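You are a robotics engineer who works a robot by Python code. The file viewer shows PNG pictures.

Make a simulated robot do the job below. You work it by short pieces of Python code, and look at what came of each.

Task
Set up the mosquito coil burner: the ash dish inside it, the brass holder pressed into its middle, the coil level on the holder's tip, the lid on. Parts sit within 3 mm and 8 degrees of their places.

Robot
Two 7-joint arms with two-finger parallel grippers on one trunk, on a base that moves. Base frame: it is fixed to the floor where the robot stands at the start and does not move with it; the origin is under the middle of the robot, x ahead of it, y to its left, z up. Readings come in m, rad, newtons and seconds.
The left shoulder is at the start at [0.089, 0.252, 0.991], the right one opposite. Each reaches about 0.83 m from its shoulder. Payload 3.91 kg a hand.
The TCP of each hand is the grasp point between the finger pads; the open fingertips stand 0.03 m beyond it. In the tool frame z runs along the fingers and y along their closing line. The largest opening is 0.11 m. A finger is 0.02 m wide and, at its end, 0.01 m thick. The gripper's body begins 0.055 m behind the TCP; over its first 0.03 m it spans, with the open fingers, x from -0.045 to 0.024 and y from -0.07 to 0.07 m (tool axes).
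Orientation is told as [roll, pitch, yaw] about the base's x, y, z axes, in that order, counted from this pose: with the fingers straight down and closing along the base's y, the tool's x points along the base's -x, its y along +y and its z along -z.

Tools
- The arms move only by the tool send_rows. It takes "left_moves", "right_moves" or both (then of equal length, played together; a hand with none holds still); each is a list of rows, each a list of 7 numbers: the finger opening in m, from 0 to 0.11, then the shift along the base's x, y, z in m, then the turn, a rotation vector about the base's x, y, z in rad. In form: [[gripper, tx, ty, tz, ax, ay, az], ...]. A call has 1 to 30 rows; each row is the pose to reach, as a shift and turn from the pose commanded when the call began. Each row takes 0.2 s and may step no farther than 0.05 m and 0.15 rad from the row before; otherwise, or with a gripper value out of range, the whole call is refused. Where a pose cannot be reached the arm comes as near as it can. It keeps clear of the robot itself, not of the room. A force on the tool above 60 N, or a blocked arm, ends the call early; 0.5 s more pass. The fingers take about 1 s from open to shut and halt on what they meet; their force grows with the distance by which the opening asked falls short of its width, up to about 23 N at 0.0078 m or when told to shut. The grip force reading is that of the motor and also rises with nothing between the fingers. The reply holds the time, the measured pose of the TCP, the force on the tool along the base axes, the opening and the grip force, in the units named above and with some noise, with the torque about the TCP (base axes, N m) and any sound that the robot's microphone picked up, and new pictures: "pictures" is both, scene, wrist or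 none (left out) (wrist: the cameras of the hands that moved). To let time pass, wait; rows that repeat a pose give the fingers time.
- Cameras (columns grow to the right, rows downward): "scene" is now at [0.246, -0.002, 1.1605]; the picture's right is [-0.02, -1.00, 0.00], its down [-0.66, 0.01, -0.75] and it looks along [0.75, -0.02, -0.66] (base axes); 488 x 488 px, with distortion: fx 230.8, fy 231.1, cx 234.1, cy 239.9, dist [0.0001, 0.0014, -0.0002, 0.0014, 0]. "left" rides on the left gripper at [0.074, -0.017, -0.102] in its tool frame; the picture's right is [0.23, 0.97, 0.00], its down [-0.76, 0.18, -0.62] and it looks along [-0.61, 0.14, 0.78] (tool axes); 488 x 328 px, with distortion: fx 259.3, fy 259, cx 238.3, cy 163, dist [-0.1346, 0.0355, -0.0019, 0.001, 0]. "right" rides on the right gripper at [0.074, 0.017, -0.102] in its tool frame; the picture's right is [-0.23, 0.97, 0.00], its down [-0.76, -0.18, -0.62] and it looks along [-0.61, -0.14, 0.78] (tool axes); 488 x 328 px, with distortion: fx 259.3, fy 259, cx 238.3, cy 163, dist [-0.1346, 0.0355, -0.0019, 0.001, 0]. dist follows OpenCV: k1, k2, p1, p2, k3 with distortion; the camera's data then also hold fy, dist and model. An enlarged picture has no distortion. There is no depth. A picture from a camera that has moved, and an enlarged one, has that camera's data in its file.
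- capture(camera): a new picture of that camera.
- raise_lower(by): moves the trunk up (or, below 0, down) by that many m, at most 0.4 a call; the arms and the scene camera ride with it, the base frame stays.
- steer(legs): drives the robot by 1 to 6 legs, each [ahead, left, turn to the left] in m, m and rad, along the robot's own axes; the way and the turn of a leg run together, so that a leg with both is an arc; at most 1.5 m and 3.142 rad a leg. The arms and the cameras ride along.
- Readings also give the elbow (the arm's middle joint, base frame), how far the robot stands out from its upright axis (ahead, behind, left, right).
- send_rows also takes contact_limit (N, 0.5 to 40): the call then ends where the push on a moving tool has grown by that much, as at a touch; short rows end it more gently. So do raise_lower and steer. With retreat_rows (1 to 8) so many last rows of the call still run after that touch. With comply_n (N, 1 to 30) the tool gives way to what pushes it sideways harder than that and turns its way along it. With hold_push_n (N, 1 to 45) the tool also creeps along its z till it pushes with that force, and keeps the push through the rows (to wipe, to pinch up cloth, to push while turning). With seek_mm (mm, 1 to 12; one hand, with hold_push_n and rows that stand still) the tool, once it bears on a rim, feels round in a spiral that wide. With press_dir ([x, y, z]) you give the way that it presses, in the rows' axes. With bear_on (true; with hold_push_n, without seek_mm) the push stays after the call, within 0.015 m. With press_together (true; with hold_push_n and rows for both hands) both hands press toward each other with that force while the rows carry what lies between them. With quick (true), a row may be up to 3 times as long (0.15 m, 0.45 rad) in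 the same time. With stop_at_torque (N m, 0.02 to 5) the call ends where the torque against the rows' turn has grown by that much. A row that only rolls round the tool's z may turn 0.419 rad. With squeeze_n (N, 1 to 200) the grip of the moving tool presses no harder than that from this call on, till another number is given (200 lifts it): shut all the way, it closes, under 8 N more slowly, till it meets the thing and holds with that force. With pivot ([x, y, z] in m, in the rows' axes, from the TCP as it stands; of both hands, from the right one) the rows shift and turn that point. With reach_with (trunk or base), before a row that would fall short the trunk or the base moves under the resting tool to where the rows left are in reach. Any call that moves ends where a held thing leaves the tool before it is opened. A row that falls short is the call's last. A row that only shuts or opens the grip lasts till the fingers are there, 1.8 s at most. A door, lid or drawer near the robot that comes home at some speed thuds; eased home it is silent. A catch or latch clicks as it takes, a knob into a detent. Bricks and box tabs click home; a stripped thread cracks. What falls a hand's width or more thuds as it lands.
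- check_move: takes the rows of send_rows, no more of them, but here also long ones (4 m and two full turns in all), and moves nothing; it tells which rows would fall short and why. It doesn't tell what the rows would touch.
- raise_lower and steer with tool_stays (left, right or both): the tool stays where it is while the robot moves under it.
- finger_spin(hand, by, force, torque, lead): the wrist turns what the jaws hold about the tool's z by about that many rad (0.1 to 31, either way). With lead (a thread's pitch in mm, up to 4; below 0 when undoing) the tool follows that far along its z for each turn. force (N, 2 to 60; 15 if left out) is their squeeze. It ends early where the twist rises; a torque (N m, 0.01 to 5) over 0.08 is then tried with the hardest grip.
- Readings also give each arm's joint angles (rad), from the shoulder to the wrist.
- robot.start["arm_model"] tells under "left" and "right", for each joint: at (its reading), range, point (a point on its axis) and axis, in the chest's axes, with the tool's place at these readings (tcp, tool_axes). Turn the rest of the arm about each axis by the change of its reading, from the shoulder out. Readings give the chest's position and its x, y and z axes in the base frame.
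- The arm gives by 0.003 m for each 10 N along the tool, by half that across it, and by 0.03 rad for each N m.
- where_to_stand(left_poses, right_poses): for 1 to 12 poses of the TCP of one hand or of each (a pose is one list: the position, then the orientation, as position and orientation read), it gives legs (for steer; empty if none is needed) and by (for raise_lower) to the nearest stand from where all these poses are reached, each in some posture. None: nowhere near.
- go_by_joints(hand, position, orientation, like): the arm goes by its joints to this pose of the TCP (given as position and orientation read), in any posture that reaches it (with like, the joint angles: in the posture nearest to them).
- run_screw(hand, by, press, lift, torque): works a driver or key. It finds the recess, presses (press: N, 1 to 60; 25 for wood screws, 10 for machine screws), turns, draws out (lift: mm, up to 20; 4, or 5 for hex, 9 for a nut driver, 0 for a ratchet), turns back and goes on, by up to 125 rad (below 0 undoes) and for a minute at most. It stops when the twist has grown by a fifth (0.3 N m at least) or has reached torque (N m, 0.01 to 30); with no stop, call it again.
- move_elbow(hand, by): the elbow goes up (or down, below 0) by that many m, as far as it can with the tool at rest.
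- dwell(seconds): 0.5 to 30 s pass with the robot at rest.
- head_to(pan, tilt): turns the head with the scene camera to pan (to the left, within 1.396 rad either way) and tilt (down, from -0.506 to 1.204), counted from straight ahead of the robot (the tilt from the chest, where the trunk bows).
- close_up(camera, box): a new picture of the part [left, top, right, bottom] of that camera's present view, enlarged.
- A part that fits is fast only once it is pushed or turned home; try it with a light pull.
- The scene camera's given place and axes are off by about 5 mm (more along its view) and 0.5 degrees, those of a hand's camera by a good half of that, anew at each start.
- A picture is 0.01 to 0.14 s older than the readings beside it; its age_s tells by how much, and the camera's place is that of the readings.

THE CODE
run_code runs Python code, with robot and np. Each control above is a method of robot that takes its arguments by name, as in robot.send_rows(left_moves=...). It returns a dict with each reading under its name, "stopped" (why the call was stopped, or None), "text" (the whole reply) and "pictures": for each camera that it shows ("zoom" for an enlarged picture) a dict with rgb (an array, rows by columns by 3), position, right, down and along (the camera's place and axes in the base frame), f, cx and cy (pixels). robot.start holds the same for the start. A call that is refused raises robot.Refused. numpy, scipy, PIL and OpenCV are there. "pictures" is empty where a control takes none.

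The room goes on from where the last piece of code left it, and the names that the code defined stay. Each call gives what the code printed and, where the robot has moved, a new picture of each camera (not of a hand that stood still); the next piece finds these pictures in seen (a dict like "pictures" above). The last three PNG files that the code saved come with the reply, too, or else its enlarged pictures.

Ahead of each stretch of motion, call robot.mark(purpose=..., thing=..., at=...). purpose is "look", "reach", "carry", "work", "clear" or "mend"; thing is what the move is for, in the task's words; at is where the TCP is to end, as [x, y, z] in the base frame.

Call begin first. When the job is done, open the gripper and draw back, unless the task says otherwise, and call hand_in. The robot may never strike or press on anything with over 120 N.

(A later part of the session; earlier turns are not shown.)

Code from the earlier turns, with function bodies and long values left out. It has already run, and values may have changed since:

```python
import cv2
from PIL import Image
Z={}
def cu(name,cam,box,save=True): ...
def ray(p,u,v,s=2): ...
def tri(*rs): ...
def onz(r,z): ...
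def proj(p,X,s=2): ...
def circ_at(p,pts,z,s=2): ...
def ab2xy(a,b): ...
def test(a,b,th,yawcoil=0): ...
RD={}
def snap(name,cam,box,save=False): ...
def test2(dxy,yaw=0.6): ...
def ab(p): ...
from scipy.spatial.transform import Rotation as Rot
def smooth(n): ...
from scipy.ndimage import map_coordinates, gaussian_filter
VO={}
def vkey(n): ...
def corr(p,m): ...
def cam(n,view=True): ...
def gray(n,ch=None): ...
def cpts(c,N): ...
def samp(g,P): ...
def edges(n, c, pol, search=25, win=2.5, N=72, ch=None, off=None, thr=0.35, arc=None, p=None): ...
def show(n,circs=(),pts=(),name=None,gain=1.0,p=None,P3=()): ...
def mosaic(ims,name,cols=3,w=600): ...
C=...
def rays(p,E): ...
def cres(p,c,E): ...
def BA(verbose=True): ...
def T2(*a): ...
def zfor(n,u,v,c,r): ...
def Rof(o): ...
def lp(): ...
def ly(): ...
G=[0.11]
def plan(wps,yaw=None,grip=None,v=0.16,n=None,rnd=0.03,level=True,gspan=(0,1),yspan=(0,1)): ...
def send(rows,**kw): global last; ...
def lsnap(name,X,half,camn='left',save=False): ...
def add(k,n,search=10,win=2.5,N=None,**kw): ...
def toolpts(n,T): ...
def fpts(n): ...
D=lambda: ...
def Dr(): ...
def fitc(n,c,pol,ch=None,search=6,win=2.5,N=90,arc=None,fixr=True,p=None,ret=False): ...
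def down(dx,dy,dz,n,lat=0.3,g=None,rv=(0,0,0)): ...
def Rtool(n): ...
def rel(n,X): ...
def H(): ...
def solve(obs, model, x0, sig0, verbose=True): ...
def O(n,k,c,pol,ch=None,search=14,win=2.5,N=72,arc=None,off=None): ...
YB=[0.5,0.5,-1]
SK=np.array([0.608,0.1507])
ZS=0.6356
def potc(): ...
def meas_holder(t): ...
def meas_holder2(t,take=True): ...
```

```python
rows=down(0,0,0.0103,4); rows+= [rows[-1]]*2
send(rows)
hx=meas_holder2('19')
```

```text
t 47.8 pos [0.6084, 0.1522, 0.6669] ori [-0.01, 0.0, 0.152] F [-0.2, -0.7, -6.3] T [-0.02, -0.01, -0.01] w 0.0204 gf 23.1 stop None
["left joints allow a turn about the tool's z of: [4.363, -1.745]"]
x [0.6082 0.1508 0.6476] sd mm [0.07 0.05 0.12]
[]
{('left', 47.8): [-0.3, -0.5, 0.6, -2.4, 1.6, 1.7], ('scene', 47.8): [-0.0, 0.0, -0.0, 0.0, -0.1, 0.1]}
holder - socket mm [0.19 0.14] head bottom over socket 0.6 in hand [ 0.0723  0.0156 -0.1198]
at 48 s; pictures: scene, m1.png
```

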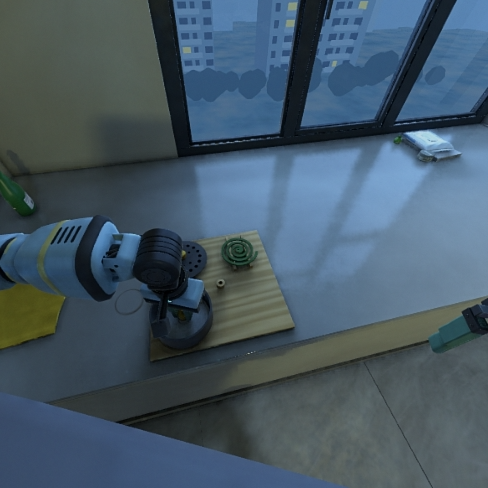

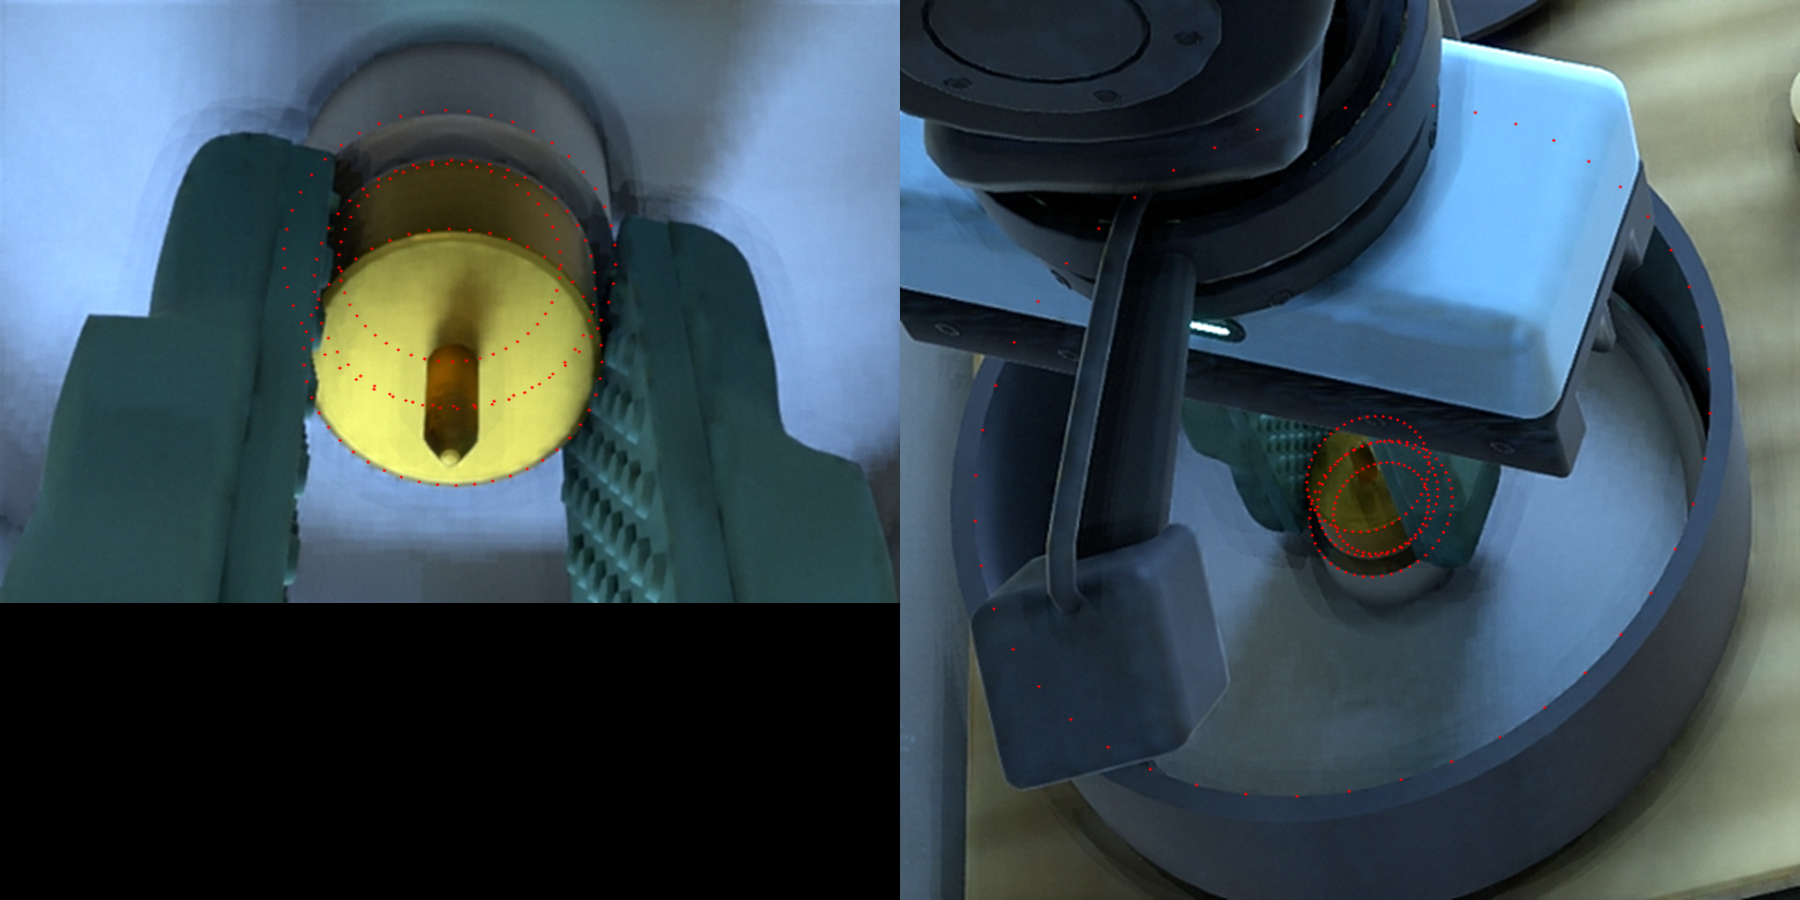

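```python
def topview(n,c,z,half,px=900,p=None,gain=1.4):
    p=p or cam(n); g=np.linspace(-half,half,px); yy,xx=np.meshgrid(-g,-g)
    X=np.stack([c[0]+xx,c[1]+yy,np.full_like(xx,z)],-1).reshape(-1,3); U=proj(p,X,1).reshape(px,px,2).astype(np.float32)
    return np.clip(cv2.remap(Z[n]['rgb'],U[...,0],U[...,1],cv2.INTER_CUBIC).astype(float)*gain,0,255).astype(np.uint8)
CC=np.array(C['coil_h'][:3]); print(CC)
tv=topview('s3_coil',CC,CC[2],0.075); Image.fromarray(tv).save('a.png')
def outline(n,c,z,angs,p=None,rmin=0.035,rmax=0.06):
    p=p or cam(n); g=gray(n,[-0.5,1,-0.5])/(gray(n)+10); out=[]
    for a in np.radians(angs):
        rr=np.arange(rmin,rmax,0.0001); v=samp(g,proj(p,np.c_[c[0]+rr*np.cos(a),c[1]+rr*np.sin(a),np.full(len(rr),z)],1)); m=v>0.25
        out.append([round(rr[i]*1000,1) for i in range(len(rr)-1) if m[i] and not m[i+1]])
    return out
angs=np.arange(-110,250,10)
for a,o in zip(angs,outline('s3_coil',CC,CC[2],angs)): print(a,o,end='; ')
print()
# finger shape: the same corners at two openings
def fray(n,u,v,s=-1):
    o,d=ray(cam(n,False),u,v); R=Rtool(n); w=RD[n][1]['left_gripper_width']/2
    return np.array([-0.0725,-0.0152-s*w,0.102]),R.T@d
for nm,A,Bq in [('tip inner',('l6_col',360,160),('l_pot',291,237)),('step inner',('l6_col',187,310),('l_pot',88,335)),('step outer',('l6_col',125,310),('l_board',292,305))]:
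    print(nm,tri(fray(*A),fray(*Bq)))
for nm,A,Bq in [('tip inner',('l6_col',360,160),('l6_col',686,231)),('step inner',('l6_col',187,310),('l6_col',835,432)),('step outer',('l6_col',125,310),('l6_col',908,463))]:
    o,d=fray(*Bq,s=1); m=np.array([1,-1,1]); print('mirror',nm,tri(fray(*A),(o*m,d*m)))
```

```text
[0.8401 0.1005 0.63  ]
-110 [np.float64(42.6), np.float64(56.8)]; -100 [np.float64(42.5), np.float64(56.6)]; -90 [np.float64(42.4), np.float64(56.4)]; -80 [np.float64(42.2), np.float64(56.2)]; -70 [np.float64(42.3)]; -60 [np.float64(42.7)]; -50 [np.float64(43.2)]; -40 [np.float64(43.5)]; -30 [np.float64(43.9)]; -20 [np.float64(44.4)]; -10 [np.float64(44.8)]; 0 [np.float64(45.0)]; 10 [np.float64(45.5)]; 20 [np.float64(45.8)]; 30 [np.float64(46.3)]; 40 [np.float64(46.6)]; 50 [np.float64(47.0)]; 60 [np.float64(47.4)]; 70 [np.float64(48.1)]; 80 [np.float64(48.1)]; 90 [np.float64(48.5)]; 100 [np.float64(35.1), np.float64(48.9)]; 110 [np.float64(35.4), np.float64(49.2)]; 120 [np.float64(35.8), np.float64(49.6)]; 130 [np.float64(36.5), np.float64(50.6)]; 140 [np.float64(37.3), np.float64(51.5)]; 150 [np.float64(38.2), np.float64(52.4)]; 160 [np.float64(38.9), np.float64(53.4)]; 170 [np.float64(39.9), np.float64(54.0)]; 180 [np.float64(40.9), np.float64(54.6)]; 190 [np.float64(41.1), np.float64(55.6)]; 200 [np.float64(41.6), np.float64(56.2)]; 210 [np.float64(42.1), np.float64(56.5)]; 220 [np.float64(42.6), np.float64(56.6)]; 230 [np.float64(42.5), np.float64(57.7)]; 240 [np.float64(42.9), np.float64(56.8)]; 
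tip inner (array([-0.0096, -0.0009, -0.0294]), [0.1, 0.1])
step inner (array([-0.0074, -0.011 , -0.0059]), [0.3, 0.3])
step outer (array([-0.0106, -0.0144,  0.0018]), [0.2, 0.2])
mirror tip inner (array([-0.0097, -0.0009, -0.0291]), [0.1, 0.1])
mirror step inner (array([-0.0075, -0.011 , -0.0056]), [0.2, 0.2])
mirror step outer (array([-0.0103, -0.0144,  0.0009]), [0.0, 0.0])
at 48 s; pictures: a.png
```

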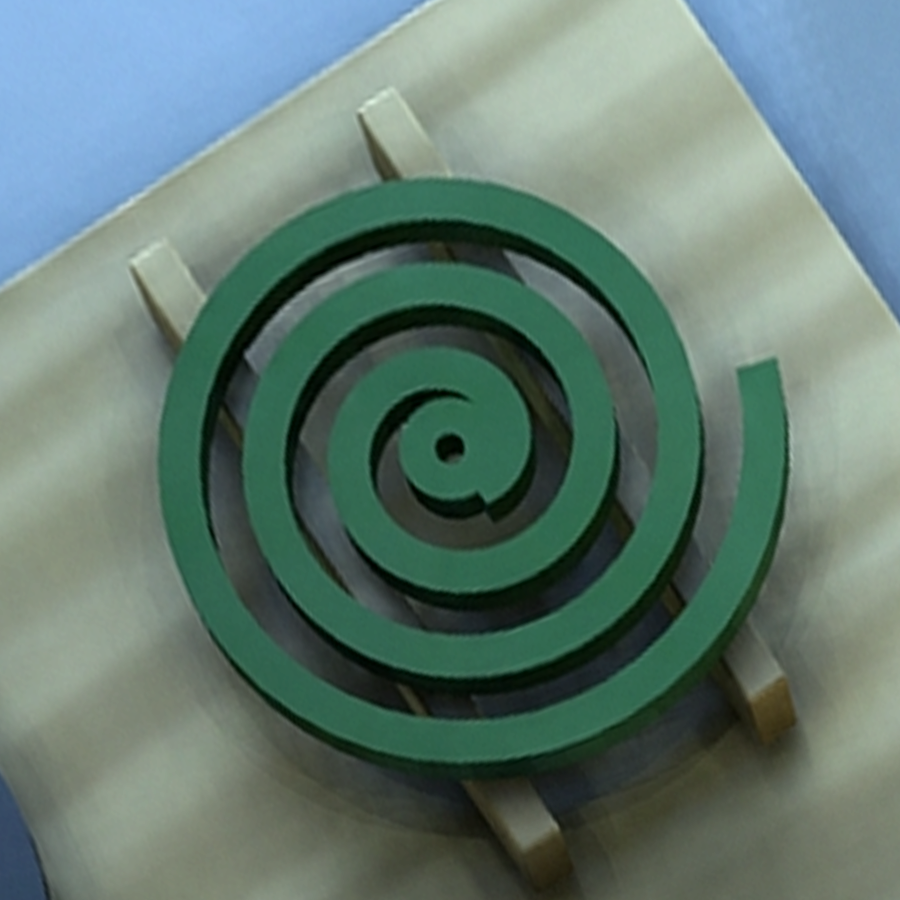

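```python
YC=0.611
p=lp(); tgt=[0.8381,0.1034,0.688]
G0=G[0]; G[0]=0.036
rows=plan([[p[0],p[1],0.738],[tgt[0],tgt[1],0.738],tgt],v=0.13,rnd=0.04,yaw=YC,grip=0.107,gspan=(0.15,0.7),yspan=(0.12,0.8))
G[0]=G0
chk=robot.check_move(left_moves=rows+[[0.107,*(np.array([tgt[0],tgt[1],0.652])-p),*rows[-1][4:]]])['text']; print(chk)
if 'every row' in chk:
    robot.mark(purpose='clear',thing='brass holder',at=[p[0],p[1],0.72])
    send([[0.036,0,0,0,0,0,0]])
    rows=plan([[lp()[0],lp()[1],0.738],[tgt[0],tgt[1],0.738],tgt],v=0.13,rnd=0.04,yaw=YC,grip=0.107,gspan=(0.15,0.7),yspan=(0.12,0.8))
    robot.mark(purpose='reach',thing='coil',at=[tgt[0],tgt[1],0.655])
    send(rows)
    lsnap('l20',CC,130); lsnap('l20c',CC,45); lsnap('s20',[*SK,0.65],40,'scene'); lsnap('s20c',CC,40,'scene')
    ch=[*CC,0.0023]
    show('l20',[ch],P3=[fpts('l20')],name='a'); show('s20',[[*SK,0.6475,0.011],potc()['ri']],name='b',gain=1.4); show('s20c',[ch],P3=[fpts('s20c')],name='c',gain=1.3)
```

```text
every row is in reach
t 48.8 pos [0.6086, 0.1521, 0.6671] ori [-0.01, 0.0, 0.152] F [-0.2, -0.4, 1.4] T [0.01, 0.03, 0.0] w 0.0356 gf 0.0 stop None
["left joints allow a turn about the tool's z of: [4.363, -1.745]"]
t 51.8 pos [0.8352, 0.103, 0.6882] ori [0.006, -0.001, 0.609] F [0.3, -0.2, -0.3] T [0.0, -0.02, -0.04] w 0.1075 gf 0.1 stop None
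["left joints allow a turn about the tool's z of: [4.189, -1.745]"]
at 52 s; pictures: scene, left, a.png, b.png, c.png
```

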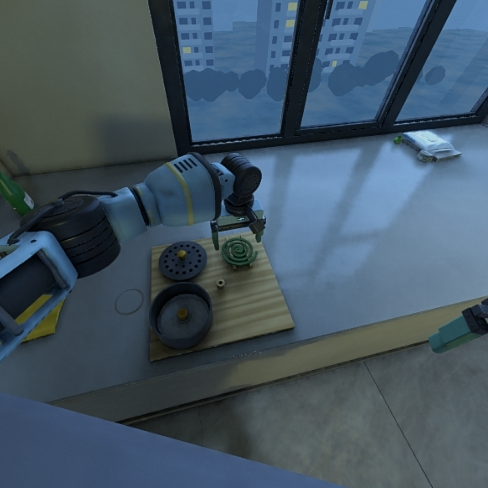

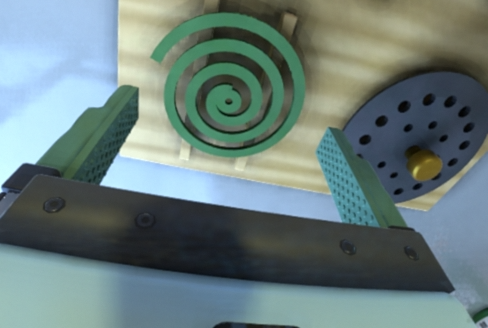

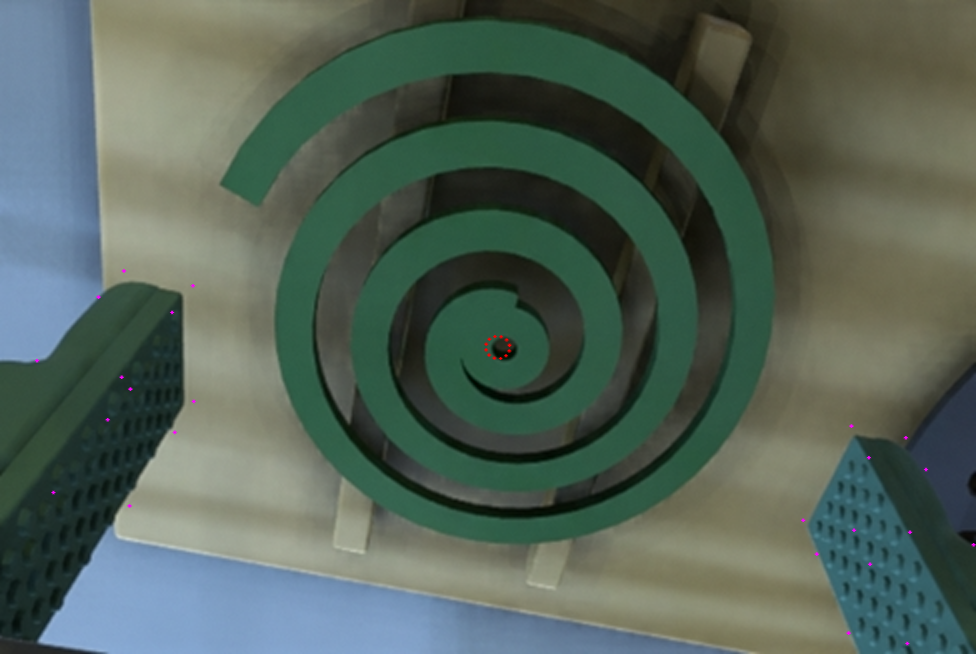

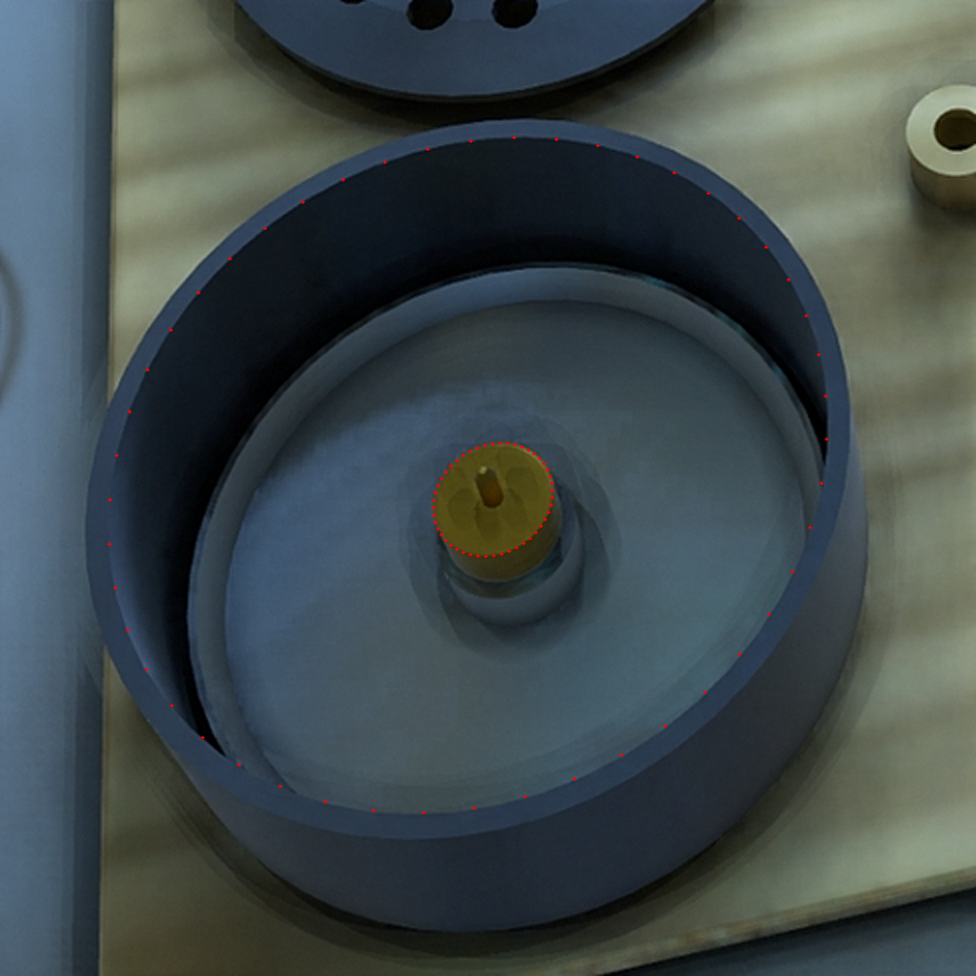

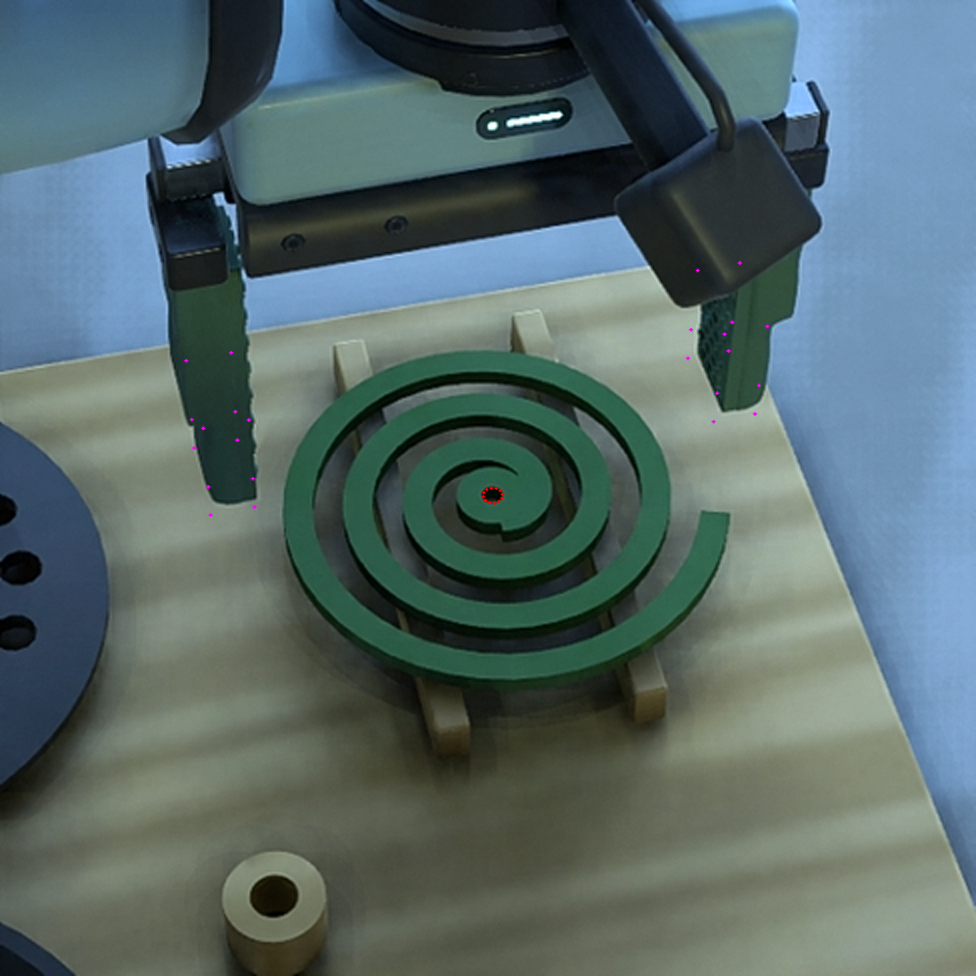

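```python
SP=[0.045,0.014,0.007]  # outer radius at angle 0, pitch, strip width
def sp_pts(pose,which,N=160,t0=-520,t1=280):
    t=np.radians(np.linspace(t0,t1,N)); r=SP[0]+SP[1]*t/(2*np.pi)-(SP[2] if which=='i' else 0)
    R=Rot.from_euler('ZYX',[pose[5],pose[4],pose[3]]).as_matrix()
    return np.array(pose[:3])+np.c_[r*np.cos(t),r*np.sin(t),0*t]@R.T,np.c_[np.cos(t),np.sin(t),0*t]@R.T*(1 if which=='o' else -1)
def sp_edges(n,pose,search=10,win=2.5,hidden=0.15):
    p=cam(n); g=gray(n,[-0.8,1,-0.2]); Hh,W=g.shape; Us=[];Ns=[];Ws=[]
    for wh in 'oi':
        X,Nw=sp_pts(pose,wh,220,-500,275); U=proj(p,X,1); T=np.gradient(U,axis=0); Nn=np.c_[T[:,1],-T[:,0]]; Nn/=np.linalg.norm(Nn,axis=1)[:,None]
        Nn*=np.sign(((proj(p,X+Nw*0.001,1)-U)*Nn).sum(1))[:,None]
        v=p['position']-X; v/=np.linalg.norm(v,axis=1)[:,None]; ok=((v*Nw).sum(1)<hidden)&(U[:,0]>6)&(U[:,0]<W-7)&(U[:,1]>6)&(U[:,1]<Hh-7)
        Us.append(U[ok]);Ns.append(Nn[ok]);Ws+=[wh=='i']*ok.sum()
    U=np.vstack(Us);Nn=np.vstack(Ns);Ws=np.array(Ws)
    gr=lambda P,Nn: samp(g,P-Nn*0.8)-samp(g,P+Nn*0.8)
    sh=np.stack(np.meshgrid(np.arange(-search,search+1.),np.arange(-search,search+1.)),-1).reshape(-1,2)
    d=gr(U[None]+sh[:,None],Nn[None]); o=sh[(np.sign(d)*np.sqrt(abs(d))).sum(1).argmax()]
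    s=np.arange(-win,win+.01,0.1); Dd=gaussian_filter(gr((U+o)[:,None]+s[None,:,None]*Nn[:,None],Nn[:,None]),[0,3],mode='nearest'); k=Dd.argmax(1); v=Dd.max(1)
    ok=(k>0)&(k<len(s)-1)&(v>0.5*np.percentile(v,70))
    return np.c_[(U+o+s[k][:,None]*Nn),Ws][ok]
_cres=cres if 'sp' not in cres.__name__ else _cres
def cres_sp(p,c,E):
    if not isinstance(c,dict): return _cres(p,c,E)
    pose=c['pose']; sp=c.get('sp',SP); R=Rot.from_euler('ZYX',[pose[5],pose[4],pose[3]]).as_matrix()
    d=rays(p,E)@R; o=(p['position']-np.array(pose[:3]))@R; t=-o[2]/d[:,2]; P=o+d*t[:,None]
    e=np.hypot(P[:,0],P[:,1])-(sp[0]+sp[1]*np.arctan2(P[:,1],P[:,0])/(2*np.pi)-sp[2]*E[:,2])
    e=(e+sp[1]/2)%sp[1]-sp[1]/2
    return e*p['f']/t
cres=cres_sp
pose0=[*CC,0,0,0]
ob=[]
for n in ['s_coil','s3_coil','s20c','l20']:
    E=sp_edges(n,pose0); ob+=[(n,'sp',E[i::4]) for i in range(4)]
for n in ['s_coil','s3_coil','s20c','l20c']: ob.append(O(n,'h',[*CC,0.0023],1,[-0.5,1,0],N=24,search=12 if n[0]=='l' else 3))
xs=solve(ob,lambda x:{'sp':{'pose':[*x[:3],0,0,0],'sp':x[3:6]},'h':[*x[:3],x[6]]},np.array([*CC,*SP,0.0023]),np.array([.002,.002,.002,.001,.001,.001,.001]))
SP=list(xs[3:6]); CC=xs[:3]; RH=xs[6]
print('coil in hand frame',Rtool('l20').T@(CC-cam('l20')['position']))
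show('l20',pts=[np.vstack([E[:,:2] for n,k,E in ob if n=='l20'])],P3=[sp_pts([*CC,0,0,0],'o')[0],sp_pts([*CC[:2],CC[2]-0.004,0,0,0],'i')[0]],name='a')
show('l20c',[[*CC,RH],[*CC[:2],CC[2]-0.004,RH]],P3=[sp_pts([*CC[:2],CC[2]-0.004,0,0,0],'i',300)[0]],name='b',gain=1.5)
```

```text
x [0.8397 0.1006 0.6307 0.0451 0.0142 0.007  0.0024] sd mm [0.66 0.33 0.75 0.07 0.03 0.04 0.02]
[('l20c', 'h', 24, 0.56)]
{('left', 51.8): [-1.0, -1.1, -0.2, -4.8, -0.4, 1.2], ('scene', 0.0): [-0.1, -0.0, -0.0, 0.3, -0.3, 0.1], ('scene', 19.6): [-0.0, -0.0, 0.0, 0.1, -0.1, 0.0], ('scene', 51.8): [-0.0, 0.0, -0.0, 0.1, -0.0, 0.0]}
coil in hand frame [ 0.0748  0.0116 -0.1593]
at 52 s; pictures: a.png, b.png
```

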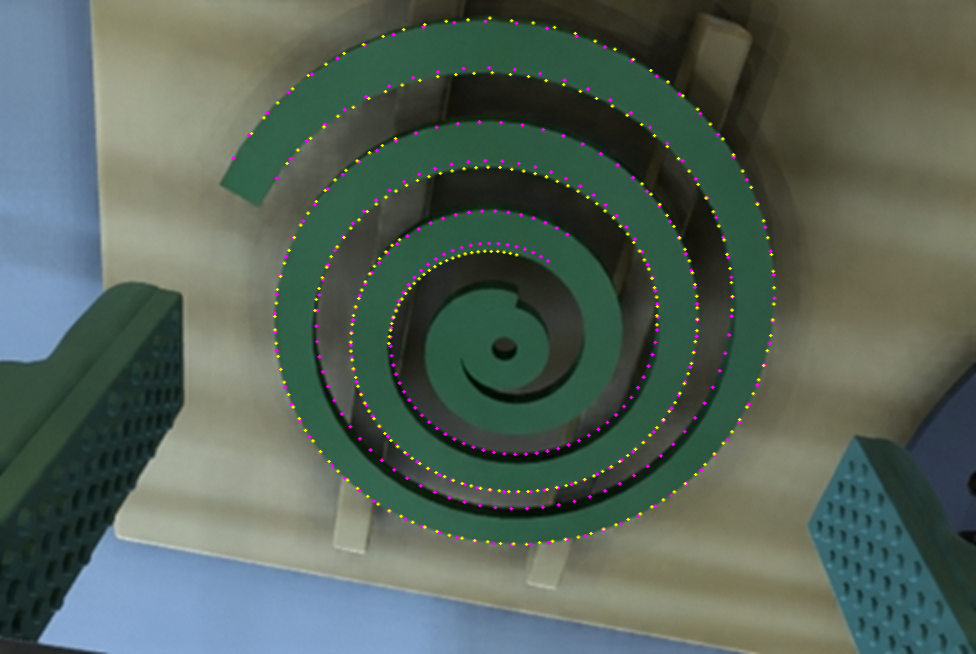

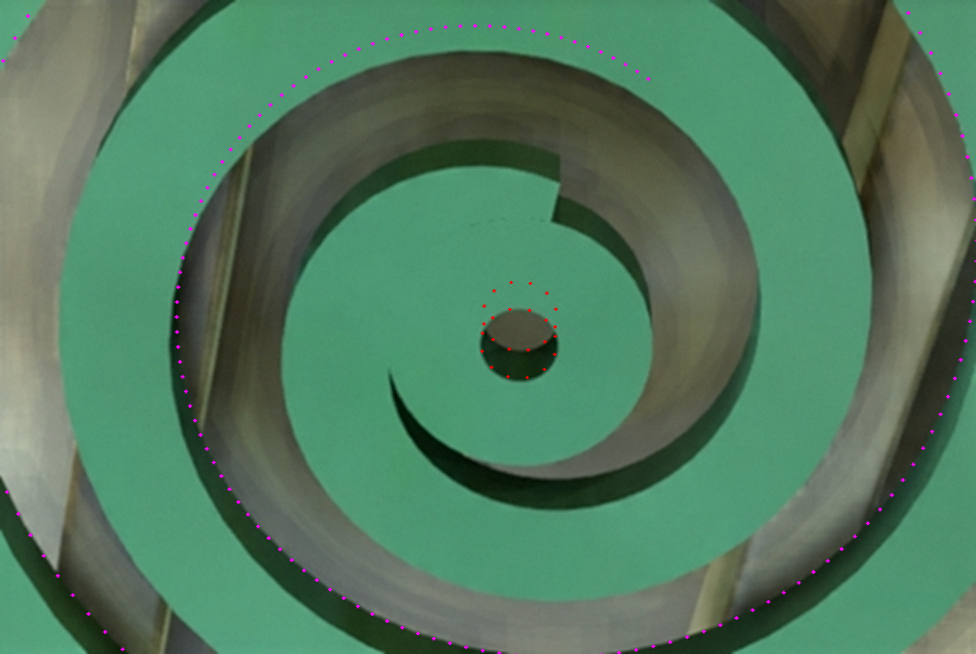

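```python
def coil_in_hand(t,guess,save=True):
    L='lc'+t; lsnap(L,guess[:3],150); lsnap(L+'z',guess[:3],60)
    E=sp_edges(L,guess,search=14); ob=[(L,'sp',E[i::4]) for i in range(4)]
    return L,ob
send(down(0.0,0.0,-0.0343,4))
L,ob=coil_in_hand('21',[*CC,0,0,0])
solve(ob,lambda x:{'sp':{'pose':[*x[:3],0,0,0]}},CC.copy(),np.array([1e-5]*3))
print('coil in hand frame',Rtool(L).T@(CC-cam(L)['position']))
lsnap('s21',CC,40,'scene')
show(L,P3=[sp_pts([*CC,0,0,0],'o')[0]],name='a',gain=1.2); show('s21',name='b',gain=1.3)
```

```text
t 53.0 pos [0.8365, 0.1047, 0.6548] ori [0.006, -0.001, 0.609] F [0.1, -0.1, -0.1] T [0.02, -0.02, 0.03] w 0.1075 gf 0.0 stop None
["left joints allow a turn about the tool's z of: [4.189, -1.92]"]
x [0.8397 0.1006 0.6307] sd mm [0.01 0.01 0.01]
[]
{('left', 53.0): [0.8, -0.2, -0.1, -4.5, 0.7, -0.4]}
coil in hand frame [ 0.0738  0.0117 -0.1259]
at 53 s; pictures: scene, left, a.png, b.png
```

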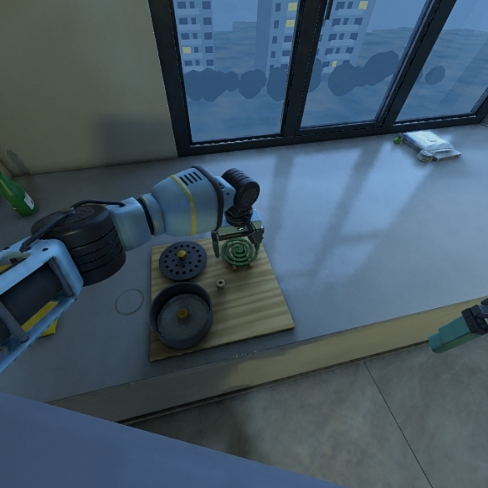

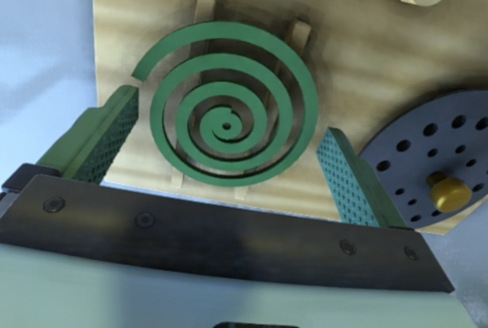

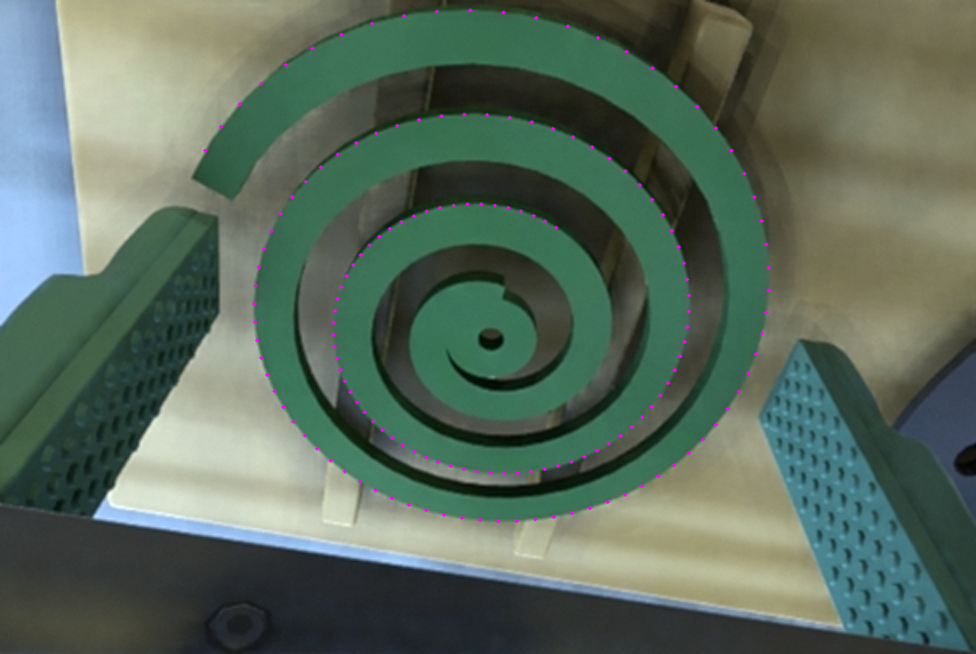

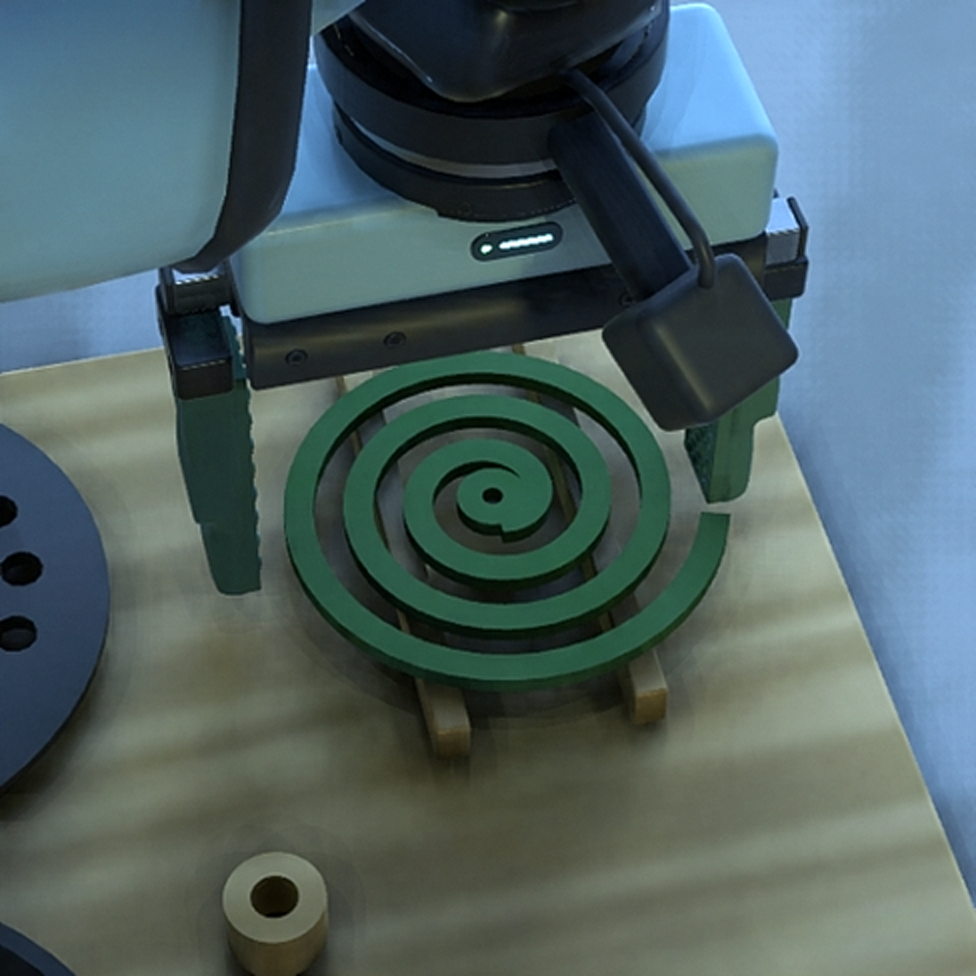

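```python
send([[0.102,0,0,-0.0007,0,0,0],[0.0,0,0,-0.0007,0,0,0]],squeeze_n=4)
L,ob=coil_in_hand('22',[*CC,0,0,0]); lsnap('s22',CC,40,'scene')
E=sp_edges('s22',[*CC,0,0,0],search=6); ob+=[('s22','sp',E[i::4]) for i in range(4)]
x=solve(ob,lambda x:{'sp':{'pose':x}},np.r_[CC,0,0,0],np.array([.003,.003,.0002,.01,.01,.05]))
print('coil in hand frame',Rtool(L).T@(x[:3]-cam(L)['position']))
show(L,P3=[sp_pts(x,'o')[0]],name='a',gain=1.2); show('s22',name='b',gain=1.3)
```

```text
t 54.5 pos [0.8365, 0.1047, 0.6544] ori [0.006, -0.001, 0.609] F [-0.3, 0.7, 0.7] T [-0.02, 0.05, -0.02] w 0.0927 gf 5.5 stop None
["left joints allow a turn about the tool's z of: [4.189, -1.92]"]
x [ 0.8393  0.1006  0.6307 -0.0013  0.002  -0.0018] sd mm [ 0.54  0.47  0.19  2.34  2.14 18.19]
[]
{('left', 54.5): [0.5, -0.4, 0.5, -3.1, 0.6, -0.2], ('scene', 54.5): [0.0, -0.0, 0.0, -0.1, 0.1, -0.0]}
coil in hand frame [ 0.0733  0.0122 -0.1248]
at 55 s; pictures: scene, left, a.png, b.png
```

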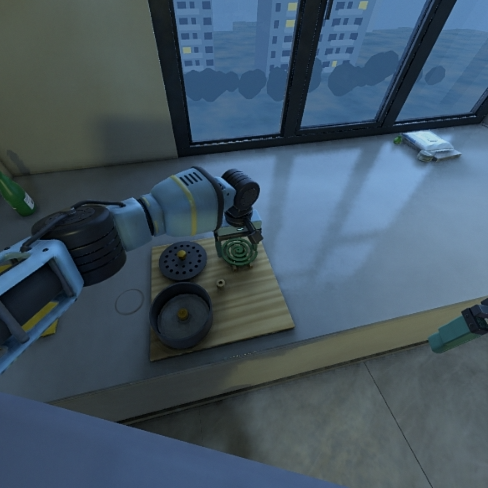

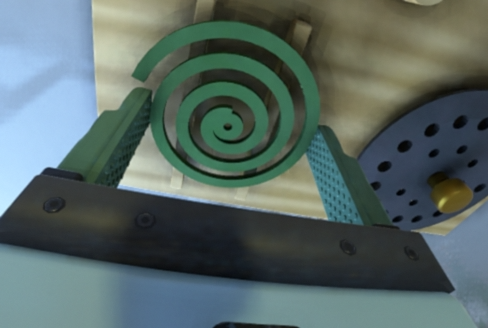

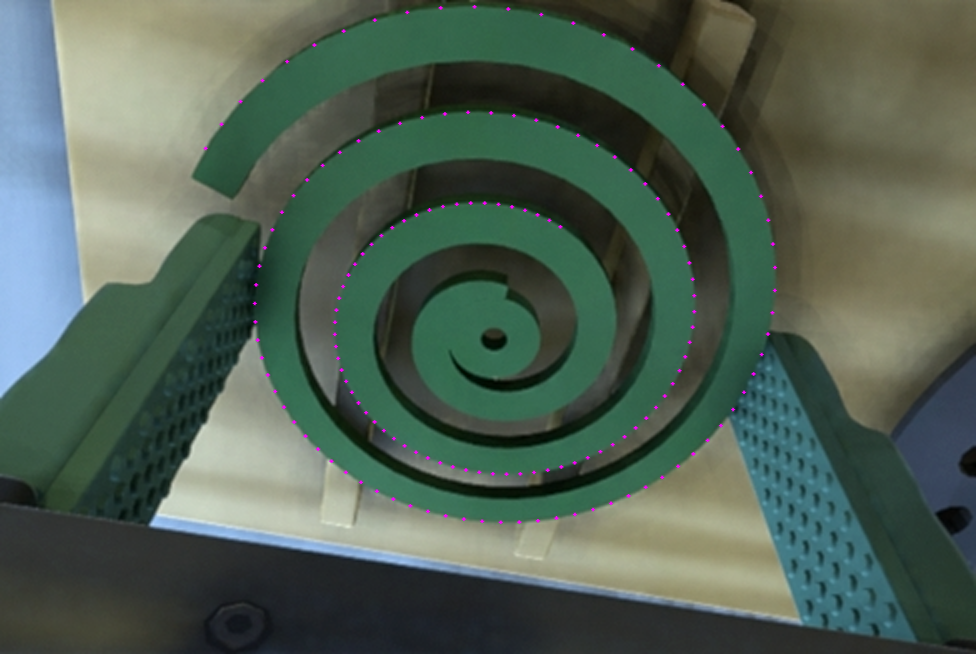

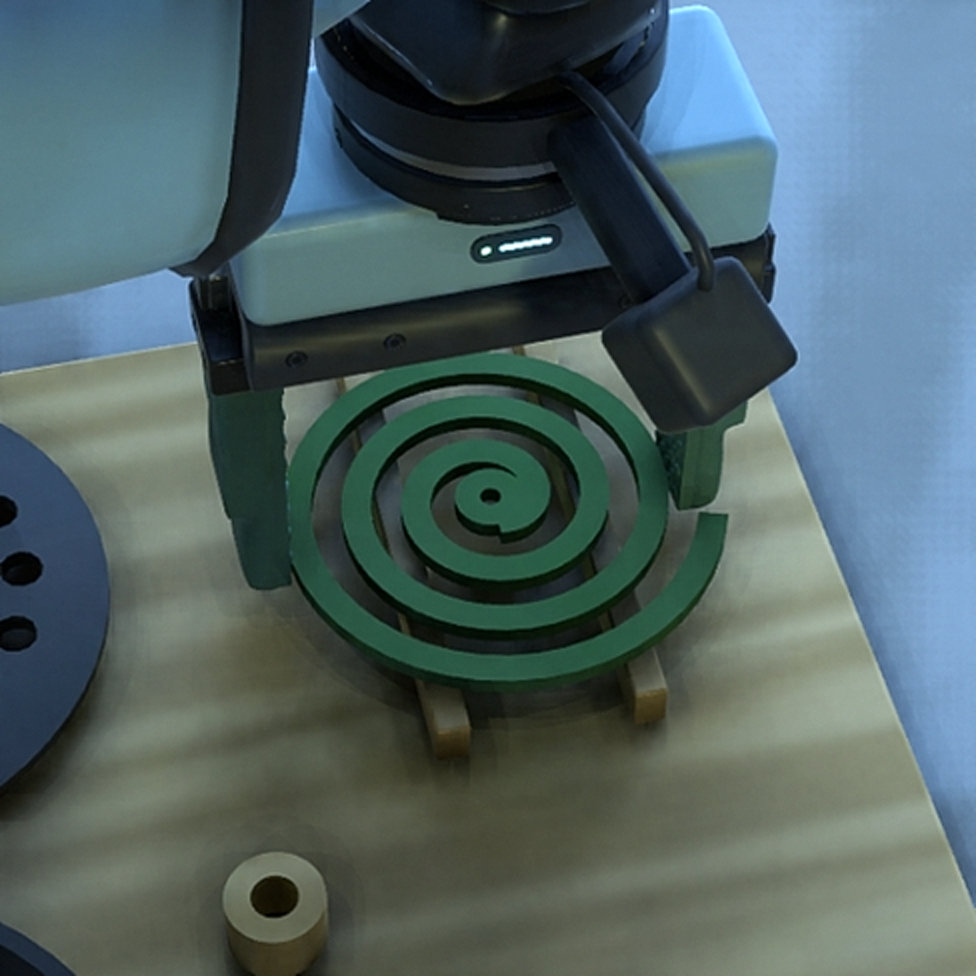

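```python
p=lp(); tgt=[0.6065,0.1540,0.707]
rows=plan([[p[0],p[1],0.735],[tgt[0],tgt[1],0.735],tgt],v=0.085,rnd=0.035,yaw=0.15,level=False,yspan=(0.15,0.8))
print(robot.check_move(left_moves=rows)['text'])
robot.mark(purpose='carry',thing='coil',at=[0.6069,0.1547,0.676])
send(rows)
ZH=0.6475
def meas_coil(t,guess=None,hold=True):
    p=lp(); yaw=ly()-0.609
    g=guess if guess is not None else np.array([p[0]+0.0011,p[1]-0.0038,p[2]-0.0237,0,0,yaw])
    L,LZ,S,A='lc'+t,'lz'+t,'sc'+t,'la'+t
    lsnap(L,g[:3],150); lsnap(LZ,[*SK,(g[2]+ZH)/2],55); lsnap(S,[*SK,0.662],40,'scene'); snap(A,'left',[60,0,420,242])
    return redo_coil(t,g)
def redo_coil(t,g,sig=(.003,.003,.003,.03,.03,.05)):
    L,LZ,S,A='lc'+t,'lz'+t,'sc'+t,'la'+t; VO.pop(vkey(L),None); VO.pop(vkey(S),None)
    c=potc(); ob=[]
    E=sp_edges(L,g,search=14,win=3); ob+=[(L,'sp',E[i::4]) for i in range(4)]
    E=sp_edges(S,g,search=8,win=2.5); ob+=[(S,'sp',E[i::3]) for i in range(3)]
    ob+=[O(A,'ri',c['ri'],1,arc=(50,320),search=5,N=160),O(A,'ro',c['ro'],1,arc=(50,320),search=5,N=160),O(S,'ro',c['ro'],1,arc=(290,360),search=2,N=120),O(S,'ri',c['ri'],-1,arc=(180,270),search=2,N=120)]
    ob=[o for o in ob if len(o[2])>3]
    x=solve(ob,lambda x:{**c,'sp':{'pose':x}},np.array(g),np.array(sig))
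    print('hole - tip mm',np.round((x[:2]-SK)*1000,2),'underside z',round(x[2]-0.004,4),'tilt deg',np.round(np.degrees(x[3:5]),2),'in hand',Rtool(L).T@(x[:3]-cam(L)['position']))
    cs=[[*x[:3],RH],[*SK,ZH,0.011],[*SK,ZH,0.0019],[*SK,ZH+0.0118,0.0003],c['ri'],c['ro']]
    mosaic([show(n,circs=cs,pts=[E[:,:2] for m,k,E in ob if m==n],gain=1.4) for n in (LZ,S,A,L)],'m1',cols=2,w=900)
    return x
cx=meas_coil('23')
```

```text
every row is in reach
t 59.0 pos [0.6082, 0.1524, 0.7063] ori [0.005, -0.002, 0.152] F [-0.3, -0.6, 0.1] T [0.03, 0.01, 0.01] w 0.0926 gf 5.4 stop None
["left joints allow a turn about the tool's z of: [4.363, -1.745]"]
x [ 0.6092  0.1483  0.6837 -0.0005 -0.0029 -0.4928] sd mm [ 0.11  0.09  0.2   2.29  2.95 22.43]
[('la23', 'ri', 41, 3.21)]
{('left', 59.0): [0.4, -1.2, -0.1, -5.1, 1.1, 1.1], ('scene', 59.0): [-0.1, 0.0, 0.3, 0.0, -0.3, 0.2]}
hole - tip mm [ 1.16 -2.4 ] underside z 0.6797 tilt deg [-0.03 -0.16] in hand [ 0.0733  0.0117 -0.1246]
at 59 s; pictures: scene, left, m1.png
```

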